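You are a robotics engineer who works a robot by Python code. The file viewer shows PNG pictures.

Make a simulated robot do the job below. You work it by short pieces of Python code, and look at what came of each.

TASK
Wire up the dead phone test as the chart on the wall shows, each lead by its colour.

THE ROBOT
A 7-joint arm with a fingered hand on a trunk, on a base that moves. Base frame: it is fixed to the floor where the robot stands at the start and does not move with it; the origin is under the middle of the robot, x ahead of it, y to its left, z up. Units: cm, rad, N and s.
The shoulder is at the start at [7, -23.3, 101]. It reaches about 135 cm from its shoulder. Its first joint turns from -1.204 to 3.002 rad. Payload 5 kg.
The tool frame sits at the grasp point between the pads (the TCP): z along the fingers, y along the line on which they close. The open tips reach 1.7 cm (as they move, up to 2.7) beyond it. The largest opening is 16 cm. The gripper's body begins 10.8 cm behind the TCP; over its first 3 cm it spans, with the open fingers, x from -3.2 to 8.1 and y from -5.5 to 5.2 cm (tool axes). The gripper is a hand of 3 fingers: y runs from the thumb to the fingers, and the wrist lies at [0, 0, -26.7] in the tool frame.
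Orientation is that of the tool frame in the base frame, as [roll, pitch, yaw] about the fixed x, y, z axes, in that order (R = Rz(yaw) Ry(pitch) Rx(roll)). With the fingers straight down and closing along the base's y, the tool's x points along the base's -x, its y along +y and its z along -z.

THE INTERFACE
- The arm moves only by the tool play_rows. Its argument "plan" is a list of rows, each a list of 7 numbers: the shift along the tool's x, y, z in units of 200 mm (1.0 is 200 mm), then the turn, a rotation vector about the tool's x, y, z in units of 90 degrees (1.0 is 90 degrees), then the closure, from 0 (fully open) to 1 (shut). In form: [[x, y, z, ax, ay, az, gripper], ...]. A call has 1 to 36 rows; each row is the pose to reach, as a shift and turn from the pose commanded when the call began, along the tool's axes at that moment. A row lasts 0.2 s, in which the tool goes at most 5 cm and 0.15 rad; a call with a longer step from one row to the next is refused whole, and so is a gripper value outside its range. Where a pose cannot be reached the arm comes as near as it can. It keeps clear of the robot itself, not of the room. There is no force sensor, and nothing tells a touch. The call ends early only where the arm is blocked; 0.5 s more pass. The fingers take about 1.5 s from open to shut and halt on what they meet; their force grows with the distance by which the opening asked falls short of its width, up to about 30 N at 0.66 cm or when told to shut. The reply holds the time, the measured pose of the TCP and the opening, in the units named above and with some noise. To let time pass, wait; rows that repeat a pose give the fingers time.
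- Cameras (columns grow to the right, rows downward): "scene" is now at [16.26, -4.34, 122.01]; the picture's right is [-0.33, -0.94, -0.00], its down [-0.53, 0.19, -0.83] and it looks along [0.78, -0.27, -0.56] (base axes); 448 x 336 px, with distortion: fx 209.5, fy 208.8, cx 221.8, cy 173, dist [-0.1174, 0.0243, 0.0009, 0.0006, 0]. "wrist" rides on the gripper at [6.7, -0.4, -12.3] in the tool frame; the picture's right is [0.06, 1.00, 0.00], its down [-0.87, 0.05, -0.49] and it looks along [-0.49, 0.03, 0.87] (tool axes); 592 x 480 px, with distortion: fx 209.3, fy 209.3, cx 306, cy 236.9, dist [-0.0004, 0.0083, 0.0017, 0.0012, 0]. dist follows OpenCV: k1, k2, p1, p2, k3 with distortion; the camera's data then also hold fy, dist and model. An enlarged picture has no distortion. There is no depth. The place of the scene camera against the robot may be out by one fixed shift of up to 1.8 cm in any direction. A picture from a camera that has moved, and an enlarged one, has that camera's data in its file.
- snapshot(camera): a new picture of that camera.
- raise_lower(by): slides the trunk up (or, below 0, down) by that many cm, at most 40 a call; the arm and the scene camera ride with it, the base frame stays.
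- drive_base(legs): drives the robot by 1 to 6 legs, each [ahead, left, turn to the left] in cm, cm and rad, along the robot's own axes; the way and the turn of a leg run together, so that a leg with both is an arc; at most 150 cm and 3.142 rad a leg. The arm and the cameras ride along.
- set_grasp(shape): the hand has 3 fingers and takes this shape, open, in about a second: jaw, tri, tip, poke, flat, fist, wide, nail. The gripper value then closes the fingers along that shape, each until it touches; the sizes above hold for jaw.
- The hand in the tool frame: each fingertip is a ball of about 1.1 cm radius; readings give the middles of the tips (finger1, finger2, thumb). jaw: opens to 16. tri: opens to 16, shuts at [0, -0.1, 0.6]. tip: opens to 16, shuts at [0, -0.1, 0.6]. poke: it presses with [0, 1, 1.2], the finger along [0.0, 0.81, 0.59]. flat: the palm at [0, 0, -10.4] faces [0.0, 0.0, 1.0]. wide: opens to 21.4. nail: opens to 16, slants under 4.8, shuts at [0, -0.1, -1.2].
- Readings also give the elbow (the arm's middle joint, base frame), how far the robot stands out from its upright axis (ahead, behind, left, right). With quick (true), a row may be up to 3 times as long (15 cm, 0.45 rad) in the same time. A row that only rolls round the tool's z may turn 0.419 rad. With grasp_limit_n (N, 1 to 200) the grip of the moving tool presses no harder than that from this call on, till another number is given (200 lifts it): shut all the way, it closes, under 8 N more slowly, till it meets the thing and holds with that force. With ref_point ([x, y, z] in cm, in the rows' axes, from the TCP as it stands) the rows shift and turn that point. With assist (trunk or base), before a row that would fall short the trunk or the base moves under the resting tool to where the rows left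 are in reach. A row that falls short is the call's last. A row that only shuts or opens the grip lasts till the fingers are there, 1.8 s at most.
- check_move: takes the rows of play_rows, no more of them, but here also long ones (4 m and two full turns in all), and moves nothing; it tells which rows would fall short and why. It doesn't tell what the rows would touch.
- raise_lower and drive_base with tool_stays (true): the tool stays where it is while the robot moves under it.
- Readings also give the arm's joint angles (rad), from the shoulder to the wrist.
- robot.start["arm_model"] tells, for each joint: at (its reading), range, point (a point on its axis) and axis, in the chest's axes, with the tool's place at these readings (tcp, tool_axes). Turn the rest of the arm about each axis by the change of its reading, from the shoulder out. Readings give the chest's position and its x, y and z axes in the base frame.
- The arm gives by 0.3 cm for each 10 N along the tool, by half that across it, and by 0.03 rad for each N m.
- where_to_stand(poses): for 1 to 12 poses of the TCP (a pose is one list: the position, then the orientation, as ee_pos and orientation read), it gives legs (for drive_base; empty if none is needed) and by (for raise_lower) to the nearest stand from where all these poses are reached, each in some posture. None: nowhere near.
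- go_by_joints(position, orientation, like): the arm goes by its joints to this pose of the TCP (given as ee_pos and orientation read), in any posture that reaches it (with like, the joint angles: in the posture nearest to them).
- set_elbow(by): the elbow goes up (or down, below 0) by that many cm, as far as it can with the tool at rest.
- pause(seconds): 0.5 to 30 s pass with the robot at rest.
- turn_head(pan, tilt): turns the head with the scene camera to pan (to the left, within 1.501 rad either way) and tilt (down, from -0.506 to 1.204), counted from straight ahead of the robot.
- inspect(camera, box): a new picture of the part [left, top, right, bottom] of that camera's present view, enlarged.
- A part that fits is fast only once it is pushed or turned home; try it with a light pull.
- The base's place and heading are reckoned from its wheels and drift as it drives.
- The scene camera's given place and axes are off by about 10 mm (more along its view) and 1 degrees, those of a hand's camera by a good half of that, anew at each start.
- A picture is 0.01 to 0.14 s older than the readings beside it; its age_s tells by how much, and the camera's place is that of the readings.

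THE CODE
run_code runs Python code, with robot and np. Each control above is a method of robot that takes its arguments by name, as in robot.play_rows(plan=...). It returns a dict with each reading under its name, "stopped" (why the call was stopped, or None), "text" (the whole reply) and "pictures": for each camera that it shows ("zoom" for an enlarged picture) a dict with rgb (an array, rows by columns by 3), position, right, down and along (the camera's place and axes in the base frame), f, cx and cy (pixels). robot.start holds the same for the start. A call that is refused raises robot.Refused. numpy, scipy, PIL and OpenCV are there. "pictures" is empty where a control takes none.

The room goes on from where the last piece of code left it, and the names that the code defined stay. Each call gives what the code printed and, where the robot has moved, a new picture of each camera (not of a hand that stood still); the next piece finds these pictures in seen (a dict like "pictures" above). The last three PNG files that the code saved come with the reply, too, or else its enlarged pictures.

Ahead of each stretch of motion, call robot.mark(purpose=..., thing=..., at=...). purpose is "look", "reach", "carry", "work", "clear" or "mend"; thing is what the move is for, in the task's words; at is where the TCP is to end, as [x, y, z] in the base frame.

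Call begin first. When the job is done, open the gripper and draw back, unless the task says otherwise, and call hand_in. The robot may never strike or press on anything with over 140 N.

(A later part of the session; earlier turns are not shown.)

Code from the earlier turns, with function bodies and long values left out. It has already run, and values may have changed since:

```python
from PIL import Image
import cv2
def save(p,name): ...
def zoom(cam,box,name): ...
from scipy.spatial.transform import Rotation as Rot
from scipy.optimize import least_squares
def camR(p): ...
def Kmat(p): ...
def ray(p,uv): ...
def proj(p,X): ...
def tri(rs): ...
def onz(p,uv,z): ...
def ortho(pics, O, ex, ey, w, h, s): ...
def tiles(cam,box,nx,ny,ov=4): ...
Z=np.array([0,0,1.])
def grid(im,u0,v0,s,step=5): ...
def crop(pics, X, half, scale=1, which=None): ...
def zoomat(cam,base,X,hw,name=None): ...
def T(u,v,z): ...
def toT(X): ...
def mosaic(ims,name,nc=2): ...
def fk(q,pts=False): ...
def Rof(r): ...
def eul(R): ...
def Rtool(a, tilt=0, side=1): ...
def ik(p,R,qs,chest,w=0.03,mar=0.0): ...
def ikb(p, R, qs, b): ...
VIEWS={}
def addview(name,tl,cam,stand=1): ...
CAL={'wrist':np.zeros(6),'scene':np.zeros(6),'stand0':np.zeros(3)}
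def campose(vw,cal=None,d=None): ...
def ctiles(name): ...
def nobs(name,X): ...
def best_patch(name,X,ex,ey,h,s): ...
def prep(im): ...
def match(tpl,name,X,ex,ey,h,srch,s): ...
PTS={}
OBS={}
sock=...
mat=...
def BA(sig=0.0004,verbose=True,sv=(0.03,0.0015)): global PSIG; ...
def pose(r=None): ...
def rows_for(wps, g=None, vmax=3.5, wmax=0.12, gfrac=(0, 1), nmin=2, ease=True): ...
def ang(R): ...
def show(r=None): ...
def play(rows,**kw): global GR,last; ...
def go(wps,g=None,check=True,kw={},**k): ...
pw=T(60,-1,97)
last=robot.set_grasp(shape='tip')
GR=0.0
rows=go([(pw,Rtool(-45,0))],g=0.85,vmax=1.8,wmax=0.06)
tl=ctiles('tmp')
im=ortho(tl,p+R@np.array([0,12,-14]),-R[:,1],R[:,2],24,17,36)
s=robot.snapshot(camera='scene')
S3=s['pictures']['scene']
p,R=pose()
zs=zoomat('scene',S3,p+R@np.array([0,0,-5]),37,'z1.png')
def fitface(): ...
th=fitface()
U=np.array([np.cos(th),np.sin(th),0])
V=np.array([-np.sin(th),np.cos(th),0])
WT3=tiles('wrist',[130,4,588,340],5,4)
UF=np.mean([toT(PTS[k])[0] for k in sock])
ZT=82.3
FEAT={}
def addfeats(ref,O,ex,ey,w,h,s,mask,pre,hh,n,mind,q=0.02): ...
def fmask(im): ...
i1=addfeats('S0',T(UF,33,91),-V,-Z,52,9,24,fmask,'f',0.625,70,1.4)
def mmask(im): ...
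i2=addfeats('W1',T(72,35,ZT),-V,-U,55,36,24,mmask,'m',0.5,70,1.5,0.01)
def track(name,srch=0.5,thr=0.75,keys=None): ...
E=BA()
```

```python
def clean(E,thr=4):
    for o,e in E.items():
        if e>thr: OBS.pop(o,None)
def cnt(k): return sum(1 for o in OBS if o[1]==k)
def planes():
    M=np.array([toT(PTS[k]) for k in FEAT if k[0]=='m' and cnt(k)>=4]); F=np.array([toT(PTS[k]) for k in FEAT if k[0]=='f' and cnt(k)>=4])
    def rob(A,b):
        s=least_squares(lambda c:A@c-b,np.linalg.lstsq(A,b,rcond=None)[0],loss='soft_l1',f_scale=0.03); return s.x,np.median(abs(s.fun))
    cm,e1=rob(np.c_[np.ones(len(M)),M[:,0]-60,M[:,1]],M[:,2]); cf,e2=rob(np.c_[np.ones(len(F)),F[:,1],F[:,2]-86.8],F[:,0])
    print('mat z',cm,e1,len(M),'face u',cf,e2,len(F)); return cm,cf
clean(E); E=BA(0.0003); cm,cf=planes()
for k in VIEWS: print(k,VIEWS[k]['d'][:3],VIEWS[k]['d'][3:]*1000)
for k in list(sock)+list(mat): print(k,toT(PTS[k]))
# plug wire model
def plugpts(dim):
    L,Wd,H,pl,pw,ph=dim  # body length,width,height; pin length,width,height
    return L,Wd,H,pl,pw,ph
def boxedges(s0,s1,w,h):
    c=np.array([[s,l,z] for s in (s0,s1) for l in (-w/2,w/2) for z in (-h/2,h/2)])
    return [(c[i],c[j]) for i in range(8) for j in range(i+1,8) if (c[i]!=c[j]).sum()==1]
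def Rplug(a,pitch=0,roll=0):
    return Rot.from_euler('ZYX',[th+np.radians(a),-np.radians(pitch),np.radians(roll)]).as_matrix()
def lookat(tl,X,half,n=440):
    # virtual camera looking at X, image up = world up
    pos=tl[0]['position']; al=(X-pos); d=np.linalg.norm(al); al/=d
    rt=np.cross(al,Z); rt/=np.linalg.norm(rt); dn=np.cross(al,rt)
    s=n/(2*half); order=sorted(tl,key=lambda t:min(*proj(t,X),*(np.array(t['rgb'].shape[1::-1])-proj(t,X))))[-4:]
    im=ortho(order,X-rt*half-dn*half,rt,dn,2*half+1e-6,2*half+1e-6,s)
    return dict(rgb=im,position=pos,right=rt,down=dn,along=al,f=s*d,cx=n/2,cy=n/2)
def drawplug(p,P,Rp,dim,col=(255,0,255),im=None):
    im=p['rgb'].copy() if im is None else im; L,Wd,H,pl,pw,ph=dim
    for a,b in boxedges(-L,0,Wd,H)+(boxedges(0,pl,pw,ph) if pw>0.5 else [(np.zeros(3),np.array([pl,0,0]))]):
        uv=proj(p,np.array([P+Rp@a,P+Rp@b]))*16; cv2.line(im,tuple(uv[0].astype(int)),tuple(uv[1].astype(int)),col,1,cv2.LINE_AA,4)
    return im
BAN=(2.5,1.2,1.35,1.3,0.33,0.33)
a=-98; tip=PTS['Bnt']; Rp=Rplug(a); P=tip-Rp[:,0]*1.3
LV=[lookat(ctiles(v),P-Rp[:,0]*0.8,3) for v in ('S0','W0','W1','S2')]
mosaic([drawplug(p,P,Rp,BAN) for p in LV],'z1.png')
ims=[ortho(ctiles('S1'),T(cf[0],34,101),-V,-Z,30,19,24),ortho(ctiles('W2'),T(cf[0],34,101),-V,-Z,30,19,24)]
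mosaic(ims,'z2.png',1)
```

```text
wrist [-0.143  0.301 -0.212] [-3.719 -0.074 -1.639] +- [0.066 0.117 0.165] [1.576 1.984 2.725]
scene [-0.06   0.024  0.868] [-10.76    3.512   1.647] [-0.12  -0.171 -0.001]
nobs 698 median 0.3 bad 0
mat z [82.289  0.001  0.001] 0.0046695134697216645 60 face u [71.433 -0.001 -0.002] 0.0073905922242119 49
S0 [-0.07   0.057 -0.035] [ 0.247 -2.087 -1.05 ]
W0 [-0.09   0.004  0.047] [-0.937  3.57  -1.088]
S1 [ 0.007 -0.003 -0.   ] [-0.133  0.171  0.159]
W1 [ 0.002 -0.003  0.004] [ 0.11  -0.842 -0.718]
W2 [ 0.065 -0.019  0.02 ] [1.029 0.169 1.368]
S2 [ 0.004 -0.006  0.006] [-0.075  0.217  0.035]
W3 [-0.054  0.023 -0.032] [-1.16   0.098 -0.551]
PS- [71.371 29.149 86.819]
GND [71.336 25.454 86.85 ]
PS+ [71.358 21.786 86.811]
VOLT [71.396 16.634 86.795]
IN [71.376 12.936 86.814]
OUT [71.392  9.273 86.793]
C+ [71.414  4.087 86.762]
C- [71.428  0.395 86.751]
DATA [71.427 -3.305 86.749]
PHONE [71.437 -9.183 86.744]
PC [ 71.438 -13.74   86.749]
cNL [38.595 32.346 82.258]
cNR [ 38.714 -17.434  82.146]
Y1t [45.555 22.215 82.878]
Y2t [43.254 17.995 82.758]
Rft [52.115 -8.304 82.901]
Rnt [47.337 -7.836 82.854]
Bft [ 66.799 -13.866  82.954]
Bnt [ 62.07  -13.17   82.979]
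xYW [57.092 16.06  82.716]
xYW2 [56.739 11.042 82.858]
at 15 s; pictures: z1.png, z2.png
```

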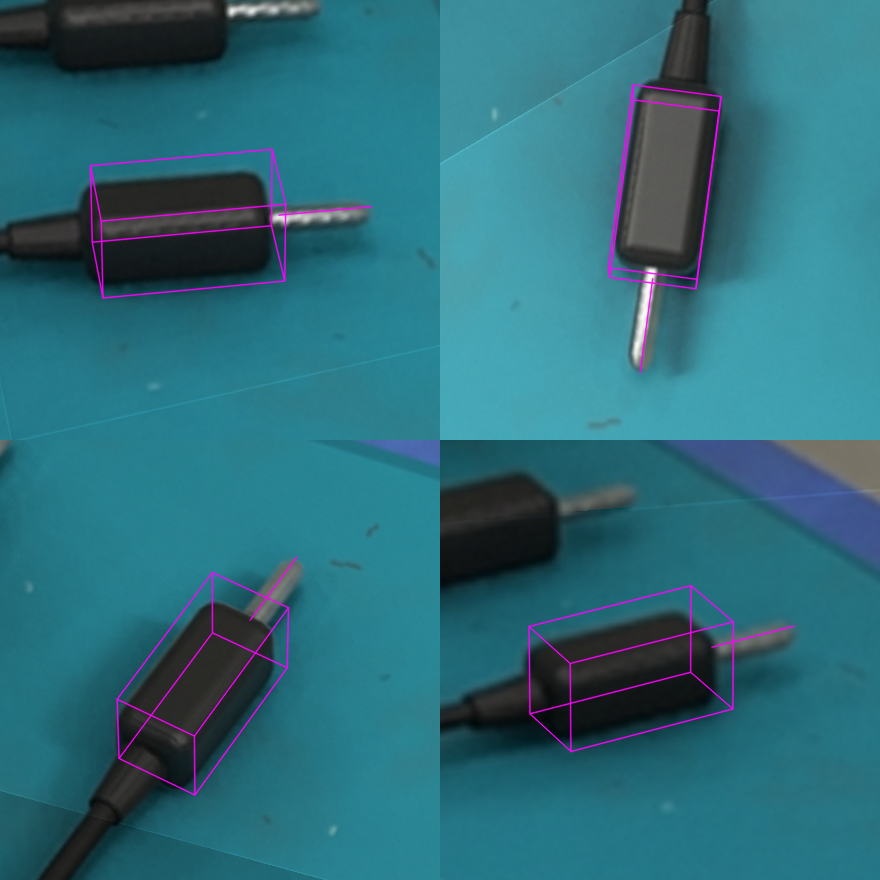

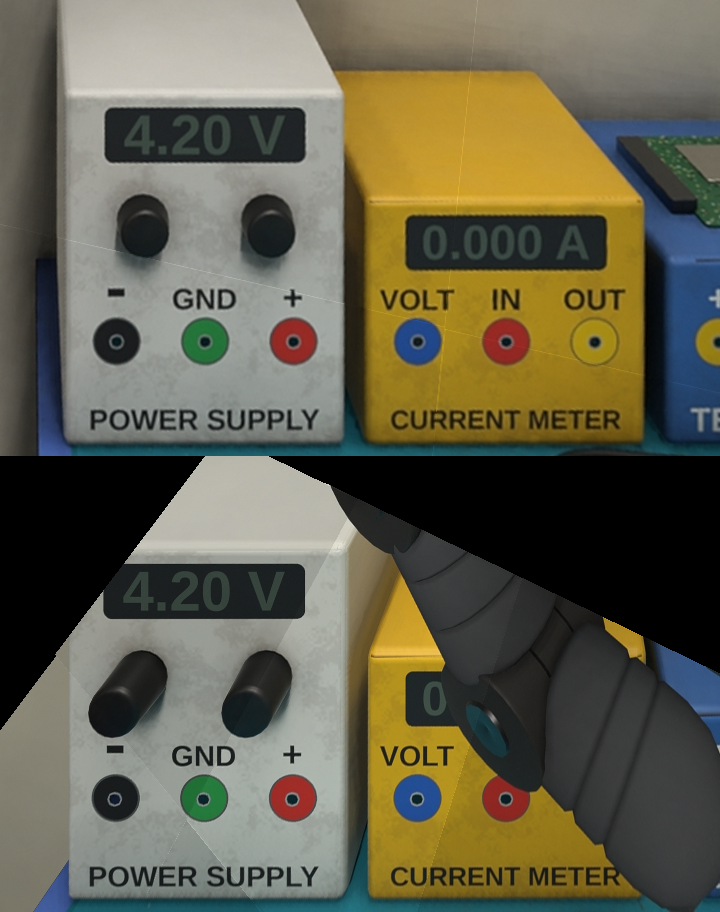

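```python
ZT=82.29
BAN=(2.5,1.2,1.2,1.4,0.33,0.33)
def grip_pose(P,a,psi=13,smid=-1.72,zt=None,tilt=0):
    d=Rplug(a)[:,0]; R=Rtool(a+psi,tilt); mid=P+d*smid
    p=mid-R@np.array([-0.75,-0.05,0.55]); 
    if zt is not None: p[2]=zt
    return p,R
aB2=-98; PB2=T(62.05,-13.15,ZT+0.6)-Rplug(aB2)[:,0]*1.4
pg,Rg=grip_pose(PB2,aB2,zt=ZT+1.9)
ph=pg+Z*3.2
rows=go([(ph+T(-0.5,3,5),Rtool(aB2+13+10)),(ph,Rg)],vmax=2.5,wmax=0.1)
robot.mark(purpose='reach',thing='black lead, near plug',at=pg.tolist())
r=play(rows); print(toT(ph))
def wview(name,box=(120,4,588,330),nx=5,ny=4,verbose=True,srch=0.5):
    addview(name,tiles('wrist',list(box),nx,ny),'wrist'); VIEWS[name]['tcp']=pose()
    n=track(name,srch); E=BA(0.0003,False); clean(E); E=BA(0.0003,verbose)
    print(name,n,'feats; view corr',VIEWS[name]['d'][:3],VIEWS[name]['d'][3:]*1000)
wview('W4'); cm,cf=planes()
lv=lookat(ctiles('W4'),PB2-Rplug(aB2)[:,0]*0.8,3.5,700)
Image.fromarray(drawplug(lv,PB2,Rplug(aB2),BAN)).save('z1.png')
```

```text
10 rows; every row is in reach
fingertips at the last pose, as now bent (base frame): [[56.9, -31.3, 86.7], [56.0, -34.2, 86.7], [51.3, -31.2, 86.9]]
t 17.5 TCP [62.374 -9.286 87.46 ] a,tilt,roll [-84.984   0.115  -0.206] w 2.42 stop None
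  tips [[1.54, 2.26, 0.64], [-1.46, 2.21, 0.62], [-0.02, -2.32, 0.51]] q [0.016, 2.234, -0.218, 1.887, -1.164, 0.562, 2.225] chest [1.65, 38.68, 100.75]
[62.469 -9.309 87.39 ]
wrist [-0.071  0.299 -0.349] [-2.699  0.467 -2.173] +- [0.046 0.112 0.158] [1.18  1.638 2.349]
scene [-0.056 -0.106  0.81 ] [-11.543   2.664   1.205] [-0.092 -0.116 -0.   ]
nobs 721 median 0.3 bad 0
W4 24 feats; view corr [0.04  0.013 0.009] [0.683 0.182 0.756]
mat z [82.462  0.     0.001] 0.0047044764246138016 60 face u [71.313 -0.002 -0.001] 0.006627886750791845 49
at 17 s; pictures: scene, wrist, z1.png
```

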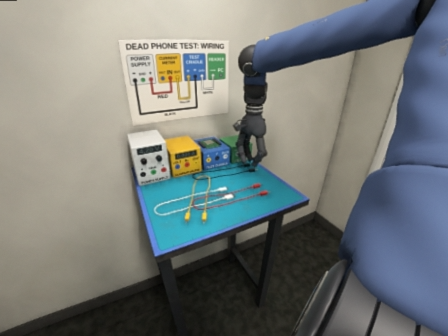

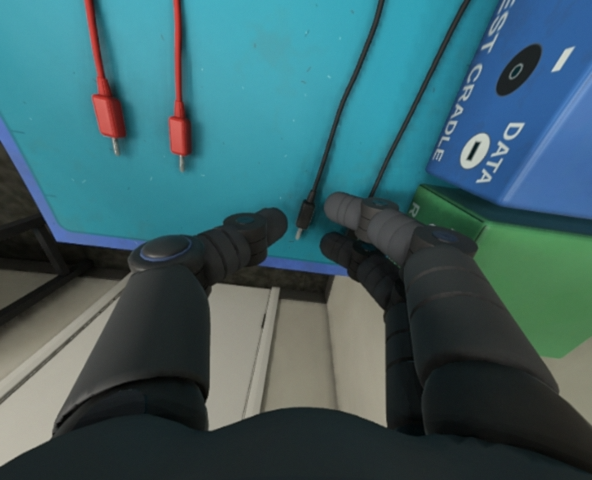

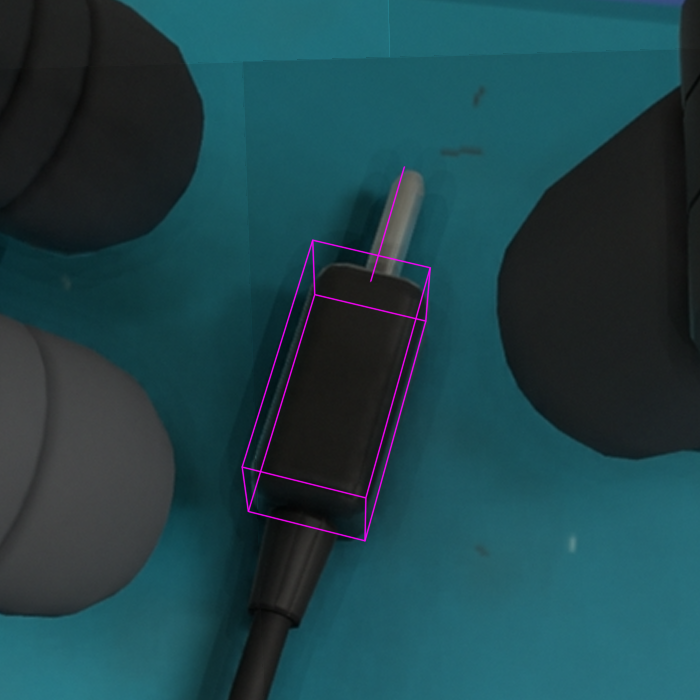

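```python
def drawball(p,C,rad,im,col=(0,255,0)):
    o=p['position']; al=C-o; d=np.linalg.norm(al); al/=d; e1=np.cross(al,[0.3,0.2,1]); e1/=np.linalg.norm(e1); e2=np.cross(al,e1)
    rr=rad*d/np.sqrt(d*d-rad*rad)
    pts=proj(p,np.array([C+rr*(np.cos(t)*e1+np.sin(t)*e2) for t in np.linspace(0,2*np.pi,48)]))
    for q in pts: cv2.circle(im,(int(round(q[0])),int(round(q[1]))),1,col,-1)
    return im
p,R=pose(); tips=np.array(last['fingertips'])
ims=[]
for t in tips:
    C=p+R@t; lv=lookat(ctiles('W4'),C,2,400); ims.append(drawball(lv,C,1.1,lv['rgb'].copy()))
p0,R0=pose(robot.start); zt_=tiles('wrist',[0,0,10,10],1,1) if False else None
pW,RW=np.array([59.89,1.58,116.17]),Rot.from_euler('xyz',[3.139,-0.003,-3.138]).as_matrix()
C=pW+RW@np.array([-0.07,-9.23,0.48]); lv=lookat(ctiles('W1'),C,2,400); ims.append(drawball(lv,C,1.1,lv['rgb'].copy()))
pW,RW=np.array([56.84,-16.28,103.24]),Rot.from_euler('xyz',[-3.138,0.21,2.201]).as_matrix()
for t in ([1.5,2.38,-1.23],[0,-2.65,-1.29]):
    C=pW+RW@np.array(t); lv=lookat(ctiles('W2'),C,2,400); ims.append(drawball(lv,C,1.1,lv['rgb'].copy()))
mosaic(ims,'z1.png',3)
pc,Rc=campose(VIEWS['W4'],d=np.zeros(6)); print(R.T@(pc-p), R.T@(VIEWS['W4']['pos']-p), R.T@Rc)
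```

```text
[  6.421  -0.516 -12.782] [  6.514  -0.451 -12.332] [[ 0.065 -0.868 -0.493]
 [ 0.998  0.057  0.031]
 [ 0.001 -0.494  0.87 ]]
at 17 s; pictures: z1.png
```

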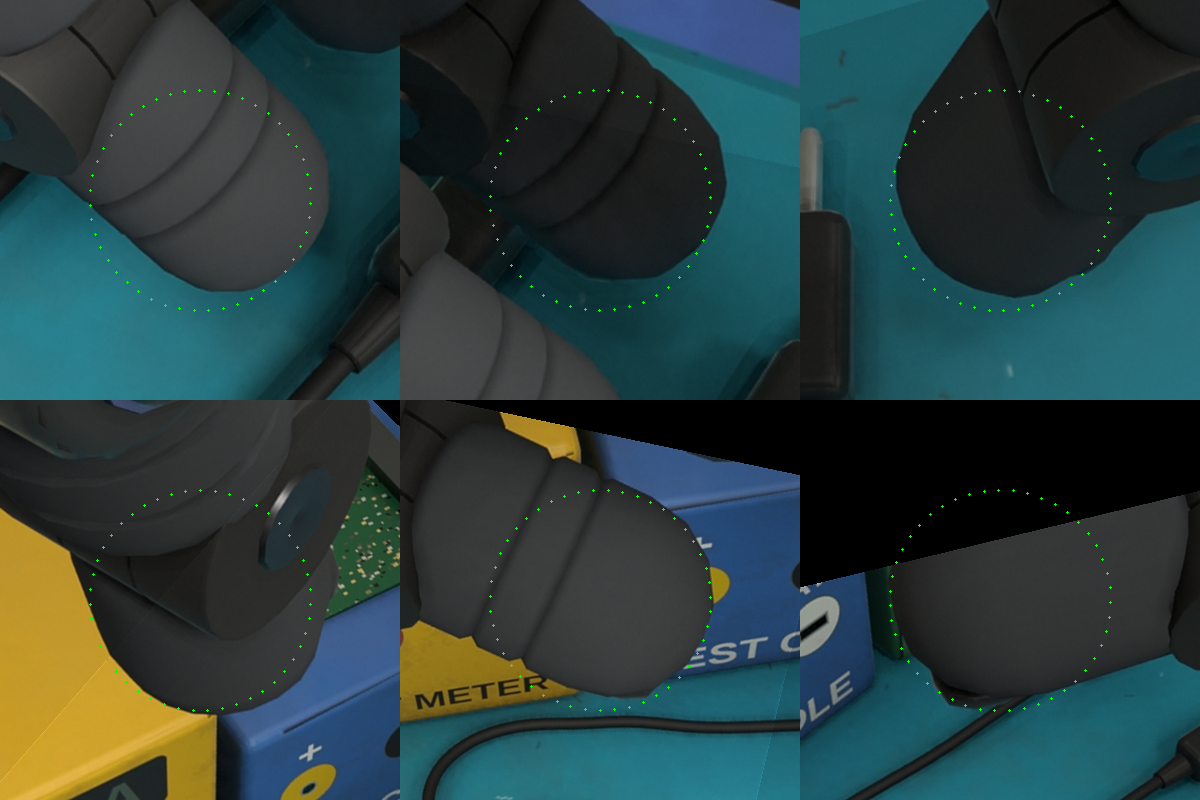

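```python
for t in VIEWS['W4']['tiles'][::3]: print(t['position'],t['right'],t['along'],t['age_s'])
print(seen['wrist']['position'],seen['wrist']['right'],seen['wrist']['along'])
print(last['ee_pos'],last['orientation'])
print(robot.check_move(plan=[[0,0,0,0,0,0,GR]])['text'], p+tips@R.T)
for nm,pp,oo in [('W0',[58.4,-37.71,116.23],[3.141,-0.003,-3.141]),('W1',[59.89,1.58,116.17],[3.139,-0.003,-3.138]),('W2',[56.84,-16.28,103.24],[-3.138,0.21,2.201]),('W4',last['ee_pos'],last['orientation'])]:
    RR=Rot.from_euler('xyz',oo).as_matrix(); print(nm,RR.T@(VIEWS[nm]['pos']-pp),Rot.from_matrix(RR.T@VIEWS[nm]['R']).as_rotvec())
print([m for m in dir(robot) if not m.startswith('_')])
```

```text
[ 55.84 -25.68  99.78] [ 0.972 -0.233 -0.004] [-0.119 -0.479 -0.87 ] 0.046
[ 55.84 -25.68  99.78] [ 0.972 -0.233 -0.004] [-0.119 -0.479 -0.87 ] 0.046
[ 55.84 -25.68  99.78] [ 0.972 -0.233 -0.004] [-0.119 -0.479 -0.87 ] 0.046
[ 55.84 -25.68  99.78] [ 0.972 -0.233 -0.004] [-0.119 -0.479 -0.87 ] 0.046
[ 55.84 -25.68  99.78] [ 0.972 -0.233 -0.004] [-0.119 -0.479 -0.87 ] 0.046
[ 55.84 -25.68  99.78] [ 0.972 -0.233 -0.004] [-0.119 -0.479 -0.87 ] 0.046
[ 55.84 -25.68  99.78] [ 0.972 -0.233 -0.004] [-0.119 -0.479 -0.87 ] 0.046
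[ 55.84 -25.68  99.78] [ 0.972 -0.233 -0.004] [-0.119 -0.479 -0.87 ]
[54.31, -32.05, 87.46] [-3.138, 0.002, 1.273]
every row is in reach
fingertips at the last pose, as now bent (base frame): [[56.8, -31.3, 86.8], [55.9, -34.2, 86.8], [51.9, -31.4, 86.9]] [[ 56.92  -31.241  86.809]
 [ 55.992 -34.095  86.835]
 [ 52.084 -31.389  86.958]]
W0 [  6.877  -0.409 -12.27 ] [-0.412 -0.391  1.472]
W1 [  6.708  -0.354 -12.301] [-0.414 -0.389  1.472]
W2 [  6.573  -0.436 -12.33 ] [-0.412 -0.388  1.471]
W4 [  6.514  -0.451 -12.332] [-0.411 -0.387  1.472]
['Refused', 'start']
at 17 s; pictures: scene, wrist
```

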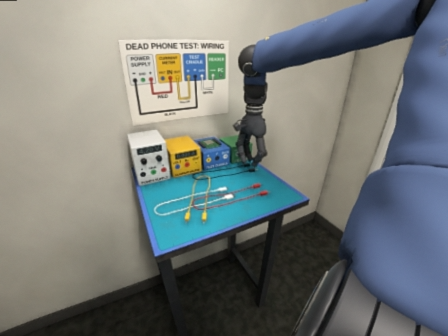

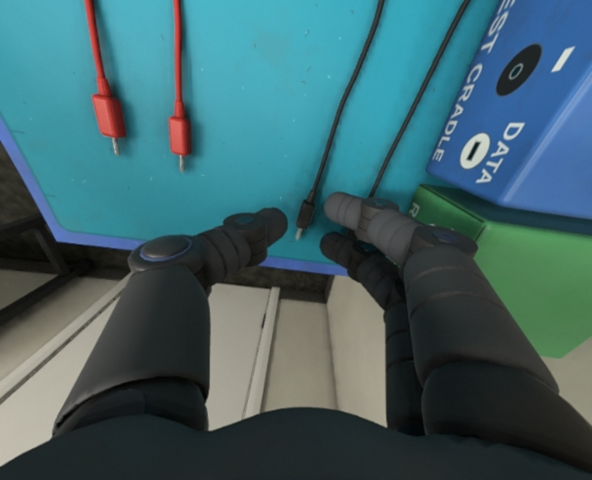

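```python
PM=np.array([6.70,-0.40,-12.30]); RM=Rot.from_rotvec([-0.4122,-0.3888,1.4717]).as_matrix()
def tpose(name):
    vw=VIEWS[name]; R=vw['R']@Rot.from_rotvec(vw['d'][3:]).as_matrix()@RM.T
    return vw['pos']+vw['R']@vw['d'][:3]-R@PM,R
def rawpose():
    w=robot.snapshot(camera='wrist')['pictures']['wrist']; R=Rot.from_matrix(camR(w)).as_matrix()@RM.T
    return w['position']-R@PM,R,w
CUR=['W4']
def pose(r=None):
    if r is not None: return np.array(r['ee_pos'],float),Rof(r)
    if CUR[0]: return tpose(CUR[0])
    return rawpose()[:2]
def play(rows,**kw):
    global last,GR
    r=robot.play_rows(plan=rows,**kw); last=r; GR=rows[-1][6]; CUR[0]=None; show(r)
    p,R=pose(); print('  by camera',toT(p),ang(R)); return r
def wview(name,box=(120,4,588,330),nx=5,ny=4,verbose=True,srch=0.5):
    addview(name,tiles('wrist',list(box),nx,ny),'wrist'); VIEWS[name]['tips']=np.array(last['fingertips'])
    n=track(name,srch); E=BA(0.0003,False); clean(E); E=BA(0.0003,verbose); CUR[0]=name
    print(name,n,'feats; view corr',VIEWS[name]['d'][:3],VIEWS[name]['d'][3:]*1000)
ims=[]
for nm,tl_ in (('W4',[[1.5,2.24,0.63],[-1.5,2.24,0.63],[0,-2.32,0.51]]),('W1',[[0,-9.23,0.48]]),('W2',[[1.5,2.38,-1.23],[0,-2.65,-1.29]])):
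    p,R=tpose(nm)
    for t in tl_:
        C=p+R@np.array(t); lv=lookat(ctiles(nm),C,2,400); ims.append(drawball(lv,C,1.1,lv['rgb'].copy()))
mosaic(ims,'z1.png',3)
ZT=82.46
# plug from its top-down rectified picture at axis height
def topview(name,X,half=3.5,s=100,a=0):
    Rp=Rplug(a); ex=-Rp[:,1]; ey=-Rp[:,0]
    im=best_patch(name,X,ex,ey,half,s)
    return im,(lambda i,j: X+ex*(i/s-half)+ey*(j/s-half))
X=PB2.copy(); X[2]=ZT+0.6
im,f2=topview('W4',X-Rplug(aB2)[:,0]*1.0,3.5,100,aB2); Image.fromarray(im).save('z2.png')
```

```text
at 17 s; pictures: z1.png, z2.png
```

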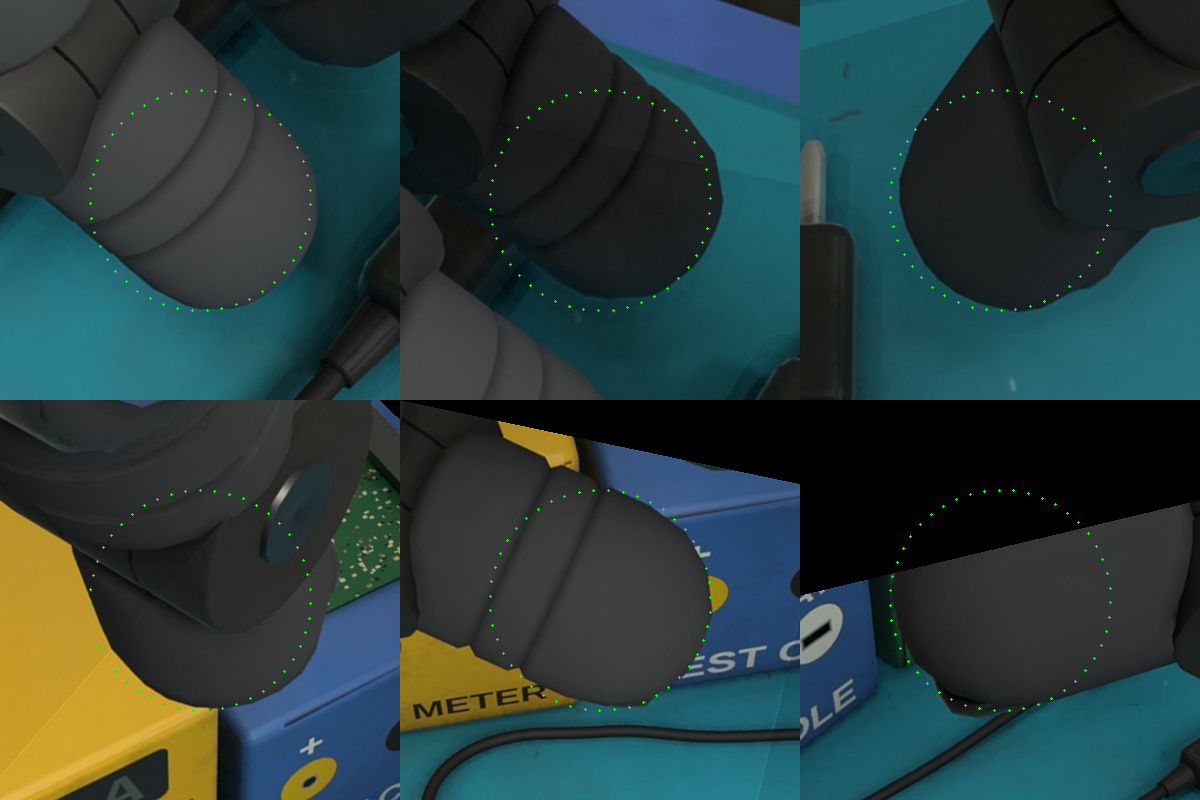

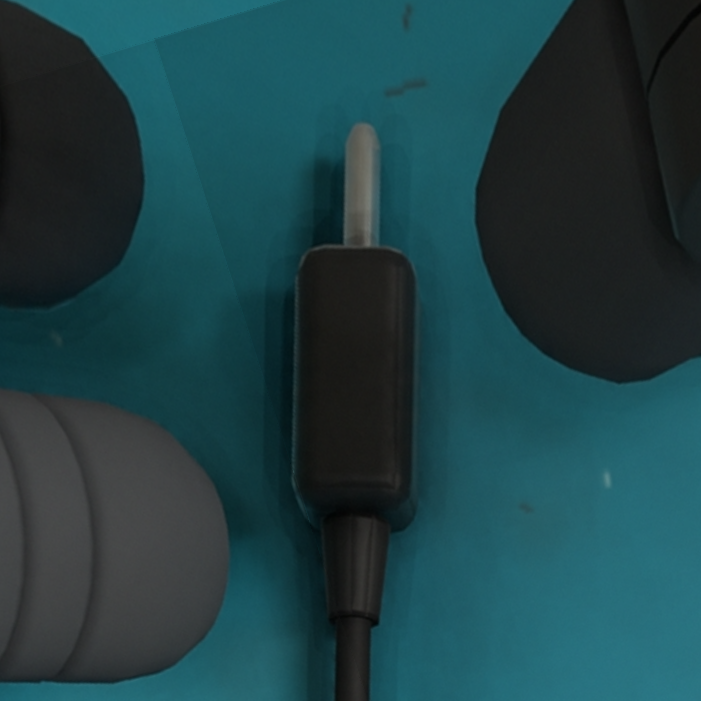

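```python
def plug_from(f2,tip,rear,pl):
    A_=f2(*tip);B_=f2(*rear);d=A_-B_; a=np.degrees(np.arctan2(d@V,d@U)); print('len',np.linalg.norm(d).round(2),'a',a.round(1),'tip',toT(A_))
    return A_-Rplug(a)[:,0]*pl,a
def grip_pose(P,a,psi=13,smid=-1.72,h=1.22,tilt=0):
    d=Rplug(a)[:,0]; R=Rtool(a+psi,tilt)@Rot.from_euler('x',-0.033).as_matrix(); mid=P+d*smid; mid[2]=ZT+h
    return mid-R@np.array([-0.75,-0.05,0.555]),R
PB2,aB2=plug_from(f2,(362,122),(354,620),1.4)
pg,Rg=grip_pose(PB2,aB2)
print([toT(pg+Rg@np.array(t)) for t in ([1.5,1.55,.61],[-1.5,1.55,.61],[0,-1.65,.5])])
robot.mark(purpose='reach',thing='black lead, near plug',at=pg.tolist())
rows=go([(pg+Z*1.5,Rg),(pg,Rg)],vmax=1.2)
r=play(rows); print('aim',toT(pg))
```

```text
len 4.98 a -98.9 tip [ 61.948 -13.014  83.06 ]
[array([63.868, -7.574, 83.678]), array([ 64.082, -10.566,  83.678]), array([60.781, -9.298, 83.682])]
5 rows; every row is in reach
fingertips at the last pose, as now bent (base frame): [[56.9, -31.1, 83.6], [56.0, -34.0, 83.6], [52.1, -31.1, 83.6]]
t 18.9 TCP [62.448 -9.148 84.18 ] a,tilt,roll [-86.175   0.401   1.753] w 2.42 stop None
  tips [[1.54, 2.26, 0.64], [-1.46, 2.21, 0.62], [-0.02, -2.32, 0.51]] q [0.035, 2.185, -0.239, 1.929, -1.136, 0.471, 2.281] chest [1.63, 38.68, 100.75]
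  by camera [62.393 -9.169 84.105] [-86.181   0.214   1.894]
aim [62.41  -9.182 84.236]
at 19 s; pictures: scene, wrist
```

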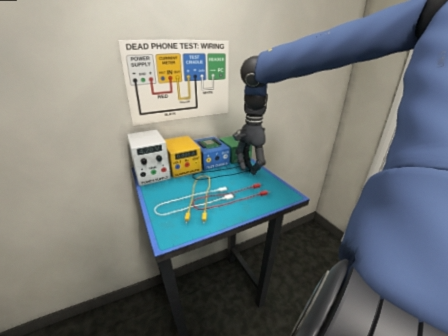

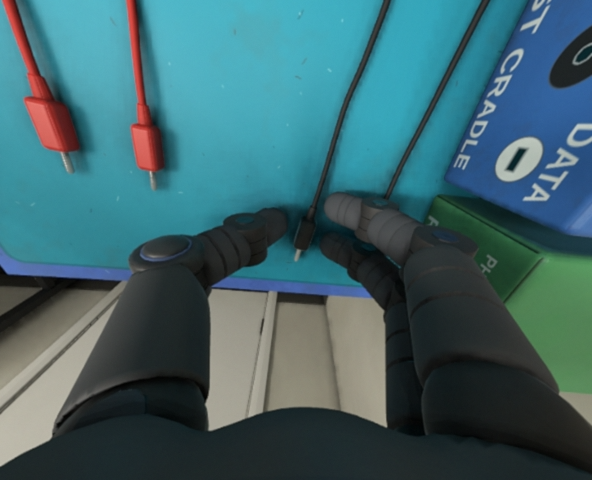

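```python
wview('W5'); cm,cf=planes()
p,R=pose(); print(toT(p))
S=robot.snapshot(camera='scene')['pictures']['scene']
zoomat('scene',S,p-Z*0.8,14,'z1.png')
zoom('wrist',[255,180,365,275],'z2.png')
```

```text
wrist [-0.009  0.359 -0.405] [-3.103  1.001 -2.472] +- [0.043 0.109 0.157] [1.062 1.556 2.29 ]
scene [-0.069 -0.085  0.64 ] [-11.242   1.8     1.299] [-0.021 -0.163 -0.001]
nobs 738 median 0.31 bad 0
W5 18 feats; view corr [-0.004  0.067 -0.065] [-1.631 -0.57   0.418]
mat z [82.421  0.001  0.001] 0.004695663669451733 60 face u [71.422 -0.003 -0.001] 0.00658857455158568 49
[62.383 -9.216 84.205]
at 19 s; pictures: z1.png, z2.png
```

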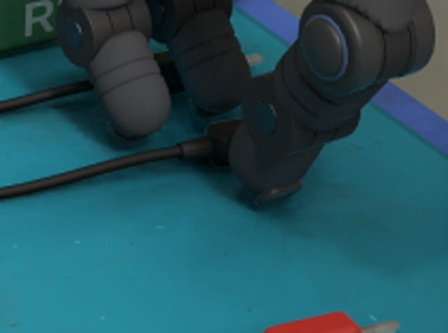

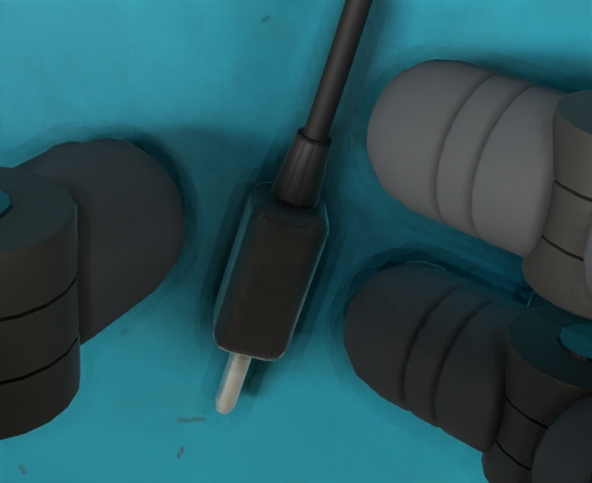

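```python
def sview(name,box=(122,125,312,258),nx=3,ny=3):
    addview(name,tiles('scene',list(box),nx,ny),'scene'); n=track(name); E=BA(0.0003,False); clean(E); E=BA(0.0003,False); print(name,n,VIEWS[name]['d'][:3],VIEWS[name]['d'][3:]*1000)
sview('S5'); p,R=pose(); ims=[]
for nm in ('S5','W5'):
    lv=lookat(ctiles(nm),p+R@np.array([0,0,0.5]),4,600); im=lv['rgb'].copy()
    for t in ([1.5,2.24,0.63],[-1.5,2.24,0.63],[0,-2.32,0.51]): drawball(lv,p+R@np.array(t),1.1,im)
    ims.append(im)
mosaic(ims,'z1.png'); planes()
```

```text
S5 87 [ 0.001 -0.004 -0.001] [-0.1    0.15   0.055]
mat z [82.425  0.001  0.001] 0.004652316503040765 60 face u [71.423 -0.003 -0.001] 0.006376027730397027 49
at 19 s; pictures: z1.png
```

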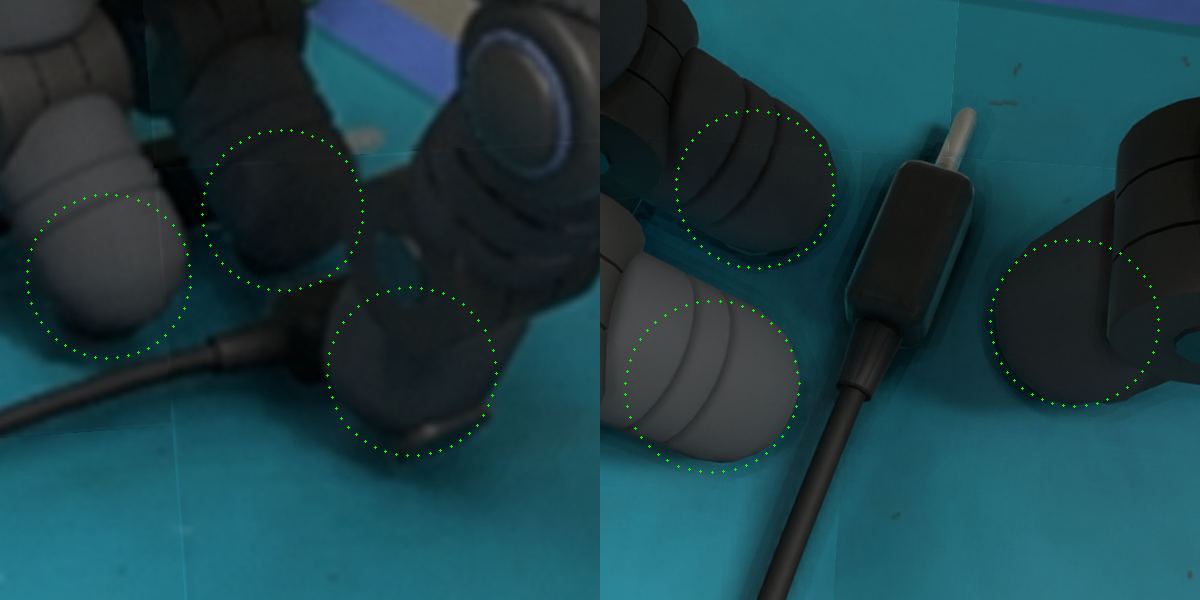

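```python
ZPRI=[-0.32,0.03]
def BA(sig=0.0003,verbose=True,sv=(0.05,0.0015)):
    from collections import Counter
    import scipy.sparse as sp, scipy.sparse.linalg as spl
    cn=Counter(k for (_,k) in OBS); names=sorted(k for k in cn if cn[k]>=2); vn=list(VIEWS)
    pi={k:i for i,k in enumerate(names)}; vi={k:i for i,k in enumerate(vn)}
    ob=[(o,v) for o,v in OBS.items() if o[1] in pi]
    ov=np.array([vi[o[0]] for o,_ in ob]); op=np.array([pi[o[1]] for o,_ in ob]); xy=np.array([v for _,v in ob]); N=len(ob)
    nv=len(vn); n0=15+6*nv
    x=np.r_[CAL['wrist'],CAL['scene'],CAL['stand0'],np.concatenate([VIEWS[v]['d'] for v in vn]),np.concatenate([PTS[k] for k in names])]
    ps=np.r_[[0.4]*3,[0.007]*3,[1.0]*3,[0.012]*3,[0.6,0.6,0.01],np.concatenate([np.r_[[sv[0]]*3,[sv[1]]*3]*(2.5 if VIEWS[v]['stand']==0 else 1) for v in vn])]
    def res(x):
        cal={'wrist':x[:6],'scene':x[6:12],'stand0':x[12:15]}
        PR=[campose(VIEWS[v],cal,x[15+6*i:21+6*i]) for i,v in enumerate(vn)]
        P=np.array([a for a,_ in PR])[ov];R=np.array([b for _,b in PR])[ov]
        c=np.einsum('nij,ni->nj',R,x[n0:].reshape(-1,3)[op]-P)
        return (c[:,:2]/c[:,2:]-xy), c[:,2]
    for it in range(6):
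        e,dep=res(x); sg=np.sqrt(sig**2+(0.012/dep)**2)*(1+(xy**2).sum(1))**0.5
        en=np.linalg.norm(e,axis=1)/sg; w=1/np.sqrt(1+(en/(2.5 if it>1 else 15))**2)
        ww=np.repeat(w/sg,2); rr=[];cc=[];dd=[]; ar=np.arange(2*N)
        for j in range(24):
            dx=x.copy()
            if j<15: dx[j]+=1e-5; col=np.full(N,j)
            elif j<21: dx[j:n0:6]+=1e-5; col=j+6*ov
            else: dx[n0+j-21::3]+=1e-5; col=n0+3*op+j-21
            rr.append(ar);cc.append(np.repeat(col,2));dd.append((res(dx)[0]-e).ravel()/1e-5*ww)
        J=sp.csr_matrix((np.concatenate(dd),(np.concatenate(rr),np.concatenate(cc))),shape=(2*N,len(x)))
        H=(J.T@J).toarray(); g=J.T@(e.ravel()*ww)
        H[np.arange(n0),np.arange(n0)]+=1/ps**2; g[:n0]+=x[:n0]/ps**2
        a=RM[2]/ZPRI[1]; H[:3,:3]+=np.outer(a,a); g[:3]+=a*(a@x[:3]-ZPRI[0]/ZPRI[1])
        H[np.arange(n0,len(x)),np.arange(n0,len(x))]+=1e-2
        x=x-np.linalg.solve(H,g)
    CAL.update(wrist=x[:6].copy(),scene=x[6:12].copy(),stand0=x[12:15].copy())
    for i,v in enumerate(vn): VIEWS[v]['d']=x[15+6*i:21+6*i].copy()
    for k,i in pi.items(): PTS[k]=x[n0+3*i:n0+3*i+3].copy()
    if verbose: print('wrist(tool axes)',RM@CAL['wrist'][:3],CAL['wrist'][3:]*1000,'nobs',N,'median',np.median(en).round(2),'bad',(en>4).sum())
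    return {o:a for (o,_),a in zip(ob,en)}
E=BA(); cm,cf=planes()
def ztab(X): t=toT(X); return cm[0]+cm[1]*(t[0]-60)+cm[2]*t[1]
p,R=pose(); print([(p+R@np.array(t))[2]-ztab(p) for t in last['fingertips']])
dz=np.mean([(p+R@np.array(t))[2]-ztab(p) for t in last['fingertips']])-1.24
def rel(dp,g=None,n=1,dR=None):
    p,R=pose(); rv=np.zeros(3) if dR is None else Rot.from_matrix(R.T@dR@R).as_rotvec()/(np.pi/2)
    return [[float(x) for x in list(R.T@np.asarray(dp)/20*(k+1)/n)+list(rv*(k+1)/n)+[GR if g is None else g]] for k in range(n)]
robot.mark(purpose='reach',thing='black lead, near plug',at=(p-Z*dz).tolist())
r=play(rel(-Z*dz)+rel(-Z*dz,1.0),grasp_limit_n=15)
zoom('wrist',[255,180,365,275],'z2.png'); zoomat('scene',S,p-Z*0.8,14,'z1.png')
```

```text
wrist(tool axes) [-0.099  0.007 -0.322] [-3.113  1.002 -3.373] nobs 824 median 0.28 bad 0
mat z [82.227  0.001  0.001] 0.004878251553499524 60 face u [71.421 -0.004 -0.001] 0.006327514496447861 49
[np.float64(1.4238904785683388), np.float64(1.457343384664668), np.float64(1.4123225248211497)]
t 20.4 TCP [62.362 -9.15  83.97 ] a,tilt,roll [-86.174   0.401   1.867] w 0.26 stop None
  tips [[1.54, 0.88, 0.78], [-1.53, 1.52, 0.69], [-0.02, -1.67, 0.48]] q [0.035, 2.183, -0.241, 1.93, -1.136, 0.469, 2.283] chest [1.62, 38.7, 100.75]
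  by camera [62.35  -9.192 84.036] [-86.175   0.324   1.791]
at 21 s; pictures: scene, wrist, z2.png, z1.png
```

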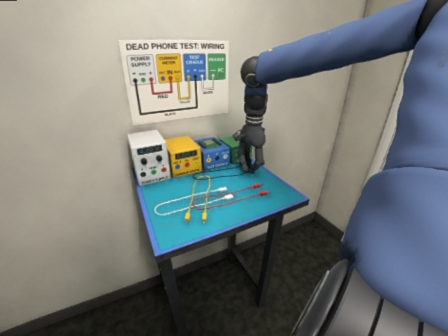

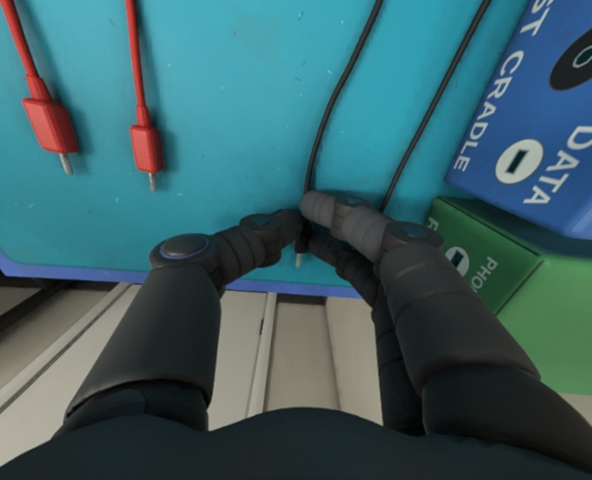

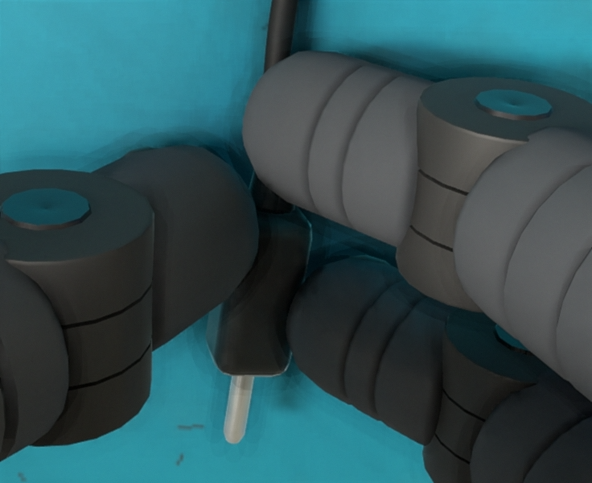

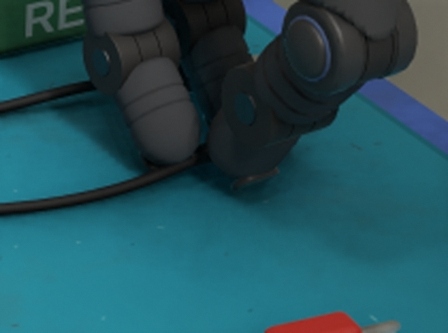

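```python
ZT=82.24
def hview(name,box=(240,170,370,300),n=2):
    addview(name,tiles('wrist',list(box),n,n),'wrist'); VIEWS[name]['tips']=np.array(last['fingertips'])
wview('W6',verbose=False); p,R=pose()
X=PB2.copy(); X[2]=ZT+0.6
lv=lookat(ctiles('W6'),X-Rplug(aB2)[:,0]*0.8,3,800); im=drawplug(lv,X+T(0,0.12,0),Rplug(aB2),BAN)
im=np.clip(255*(im/255.)**0.6,0,255).astype(np.uint8)
Image.fromarray(im).save('z1.png')
S=robot.snapshot(camera='scene')['pictures']['scene']
z=zoomat('scene',S,p-Z*0.8,10); Image.fromarray(np.clip(255*(z['rgb']/255.)**0.6,0,255).astype(np.uint8)).save('z2.png')
```

```text
W6 18 feats; view corr [-0.006  0.013  0.002] [-0.629  0.43  -1.501]
at 21 s; pictures: z1.png, z2.png
```

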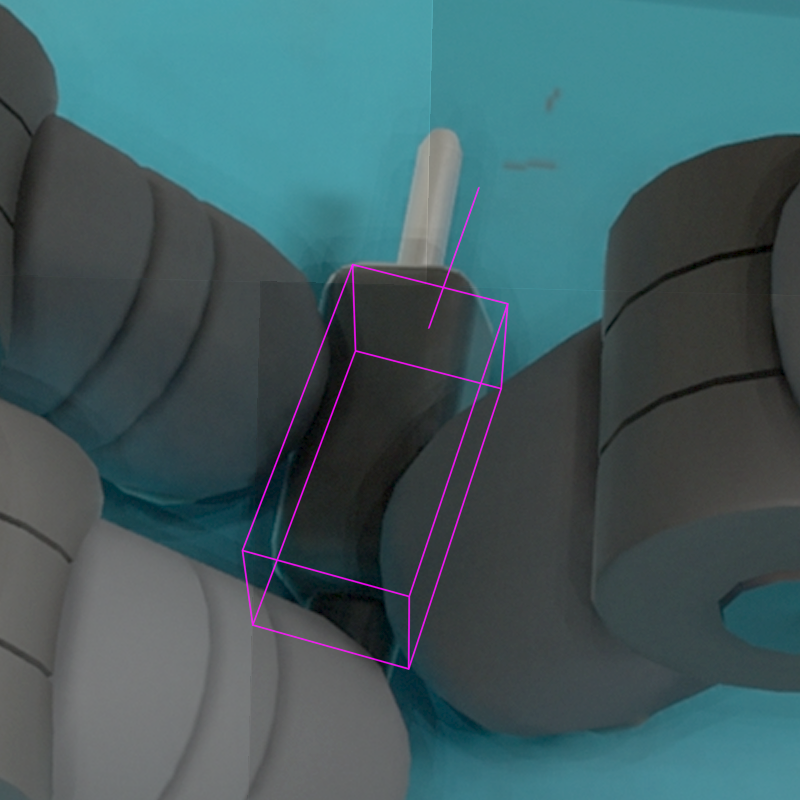

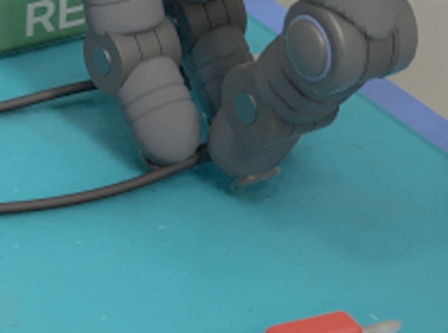

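```python
def S_(k):
    X=PTS[k].copy(); return X
# plug in tool frame (first guess)
p,R=pose()
PG=PB2+Rplug(aB2)[:,0]*0.3; PG[2]=ZT+0.6
GP=(R.T@(PG-p),R.T@Rplug(aB2+7))
def tool_for(Pw,Rw,G=None):
    G=G or GP; R=Rw@G[1].T; return Pw-R@G[0],R
def front(k,gap,pl=1.4): return PTS[k]-U*(gap+pl)
p1,R1=tool_for(front('C-',2.0),Rplug(0,0,-25))
print(toT(p1),ang(R1),toT(PTS['C-']))
pm,Rm=tool_for(T(62.5,-6,87.3),Rplug(-55,0,-10))
rows=go([(p+Z*0.8,R)],vmax=0.8,nmin=1,check=False)
rows=go([(p+Z*2.0,R),(pm,Rm),(p1,R1)],vmax=1.6,wmax=0.11)
```

```text
[65.229  1.29  87.791] [  6.193  -2.563 -22.859] [71.426  0.592 86.687]
19 rows; every row is in reach
fingertips at the last pose, as now bent (base frame): [[59.5, -22.5, 86.9], [62.6, -22.7, 86.4], [60.5, -24.5, 87.7]]
at 21 s; pictures: scene, wrist
```

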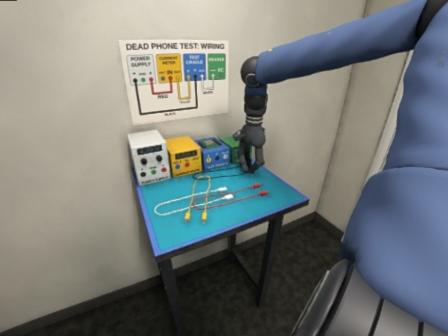

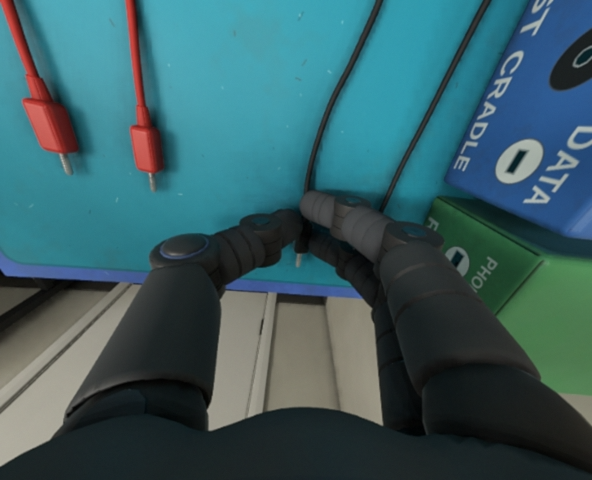

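```python
robot.mark(purpose='carry',thing='black lead, to test cradle -',at=p1.tolist())
r=play(rows)
def gam(im,g=0.65): return np.clip(255*(im/255.)**g,0,255).astype(np.uint8)
def both(name,X,half=3,n=600,dim=None,wide=True):
    wview('W'+name,verbose=False,box=(60,4,588,400),nx=6,ny=5)
    S=robot.snapshot(camera='scene')['pictures']['scene']; uv=proj(S,X)
    addview('S'+name,tiles('scene',[122,125,312,258],3,3)+[zoomat('scene',S,X,25)],'scene'); n_=track('S'+name); E=BA(0.0003,False); clean(E); BA(0.0003,False)
    W=robot.snapshot(camera='wrist')['pictures']['wrist']; VIEWS['W'+name]['tiles'].append(zoomat('wrist',W,X,55))
    global LW,LS
    LW=lookat(ctiles('W'+name)[-1:],X,half,n); LS=lookat(ctiles('S'+name)[-1:],X,half,n)
    p,R=pose(); ims=[gam(l['rgb']) for l in (LW,LS)]
    if dim: ims=[drawplug(l,p+R@GP[0],R@GP[1],dim,im=i) for l,i in zip((LW,LS),ims)]
    mosaic(ims,'z1.png')
both('7',front('C-',1.2),4,dim=BAN)
```

```text
t 25.3 TCP [65.049  1.252 87.56 ] a,tilt,roll [  6.256  -2.82  -22.53 ] w 0.02 stop None
  tips [[1.48, 0.46, 0.56], [-1.49, 0.93, 0.51], [-0.05, -0.93, 0.18]] q [-0.365, 2.496, 0.086, 1.96, -1.225, 0.442, 0.939] chest [1.67, 38.84, 101.03]
  by camera [65.214  1.313 87.698] [  6.217  -2.767 -22.494]
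W7 31 feats; view corr [-0.022 -0.005 -0.007] [-0.004  0.477 -0.826]
at 26 s; pictures: scene, wrist, z1.png
```

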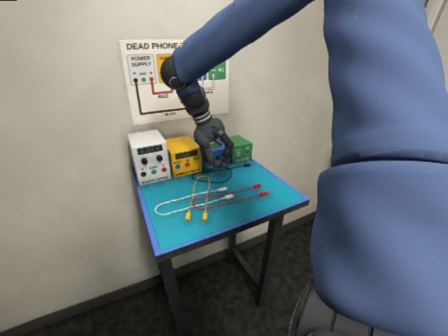

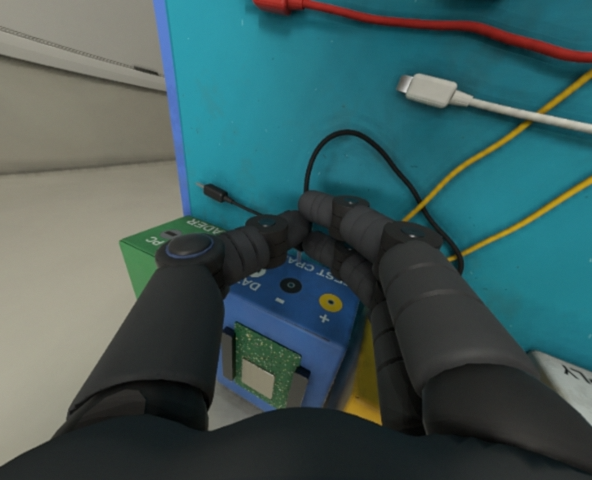

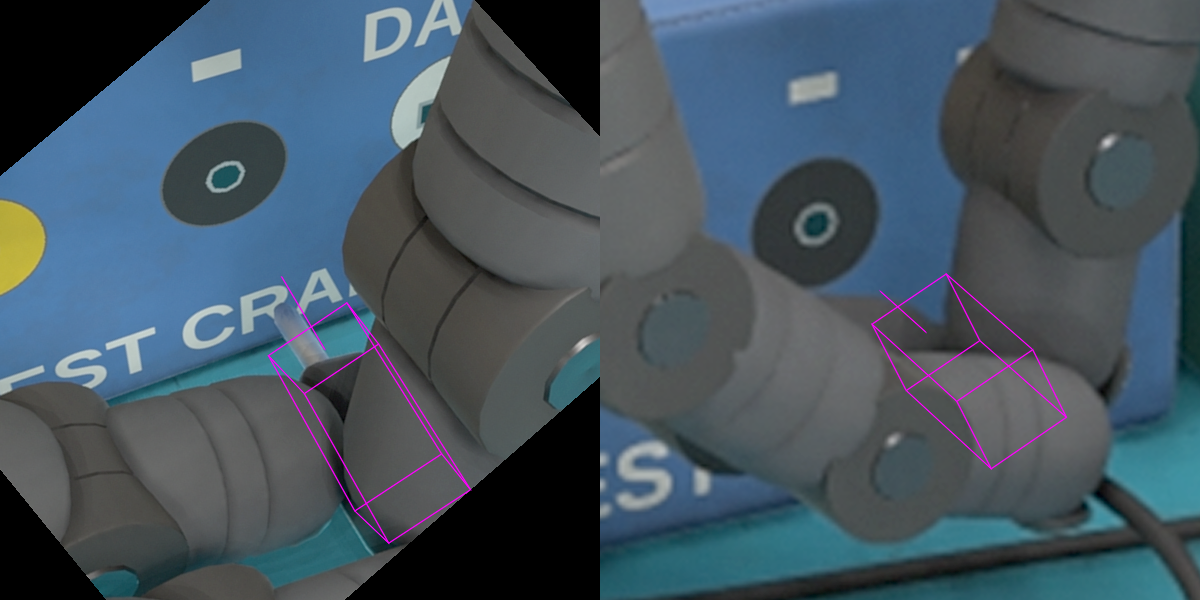

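```python
p,R=pose(); S=seen['scene']
z=zoomat('scene',S,p-Z*1.2,13); Image.fromarray(gam(z['rgb'])).resize((896,672),Image.LANCZOS).save('z1.png')
z=zoom('wrist',[265,195,345,275],'z2.png'); Image.fromarray(gam(z['rgb'],0.55)).save('z2.png')
z=zoomat('scene',S,p-Z*3,36,'z3.png')
print(robot.check_move(plan=[[0,0,0,0,0,0,GR]])['text'],p+np.array(last['fingertips'])@R.T)
```

```text
every row is in reach
fingertips at the last pose, as now bent (base frame): [[59.5, -22.7, 87.0], [62.5, -23.1, 86.7], [60.6, -24.1, 87.8]] [[ 59.545 -22.67   87.067]
 [ 62.512 -23.092  86.81 ]
 [ 60.715 -24.212  87.886]]
at 26 s; pictures: scene, wrist, z1.png, z2.png, z3.png
```

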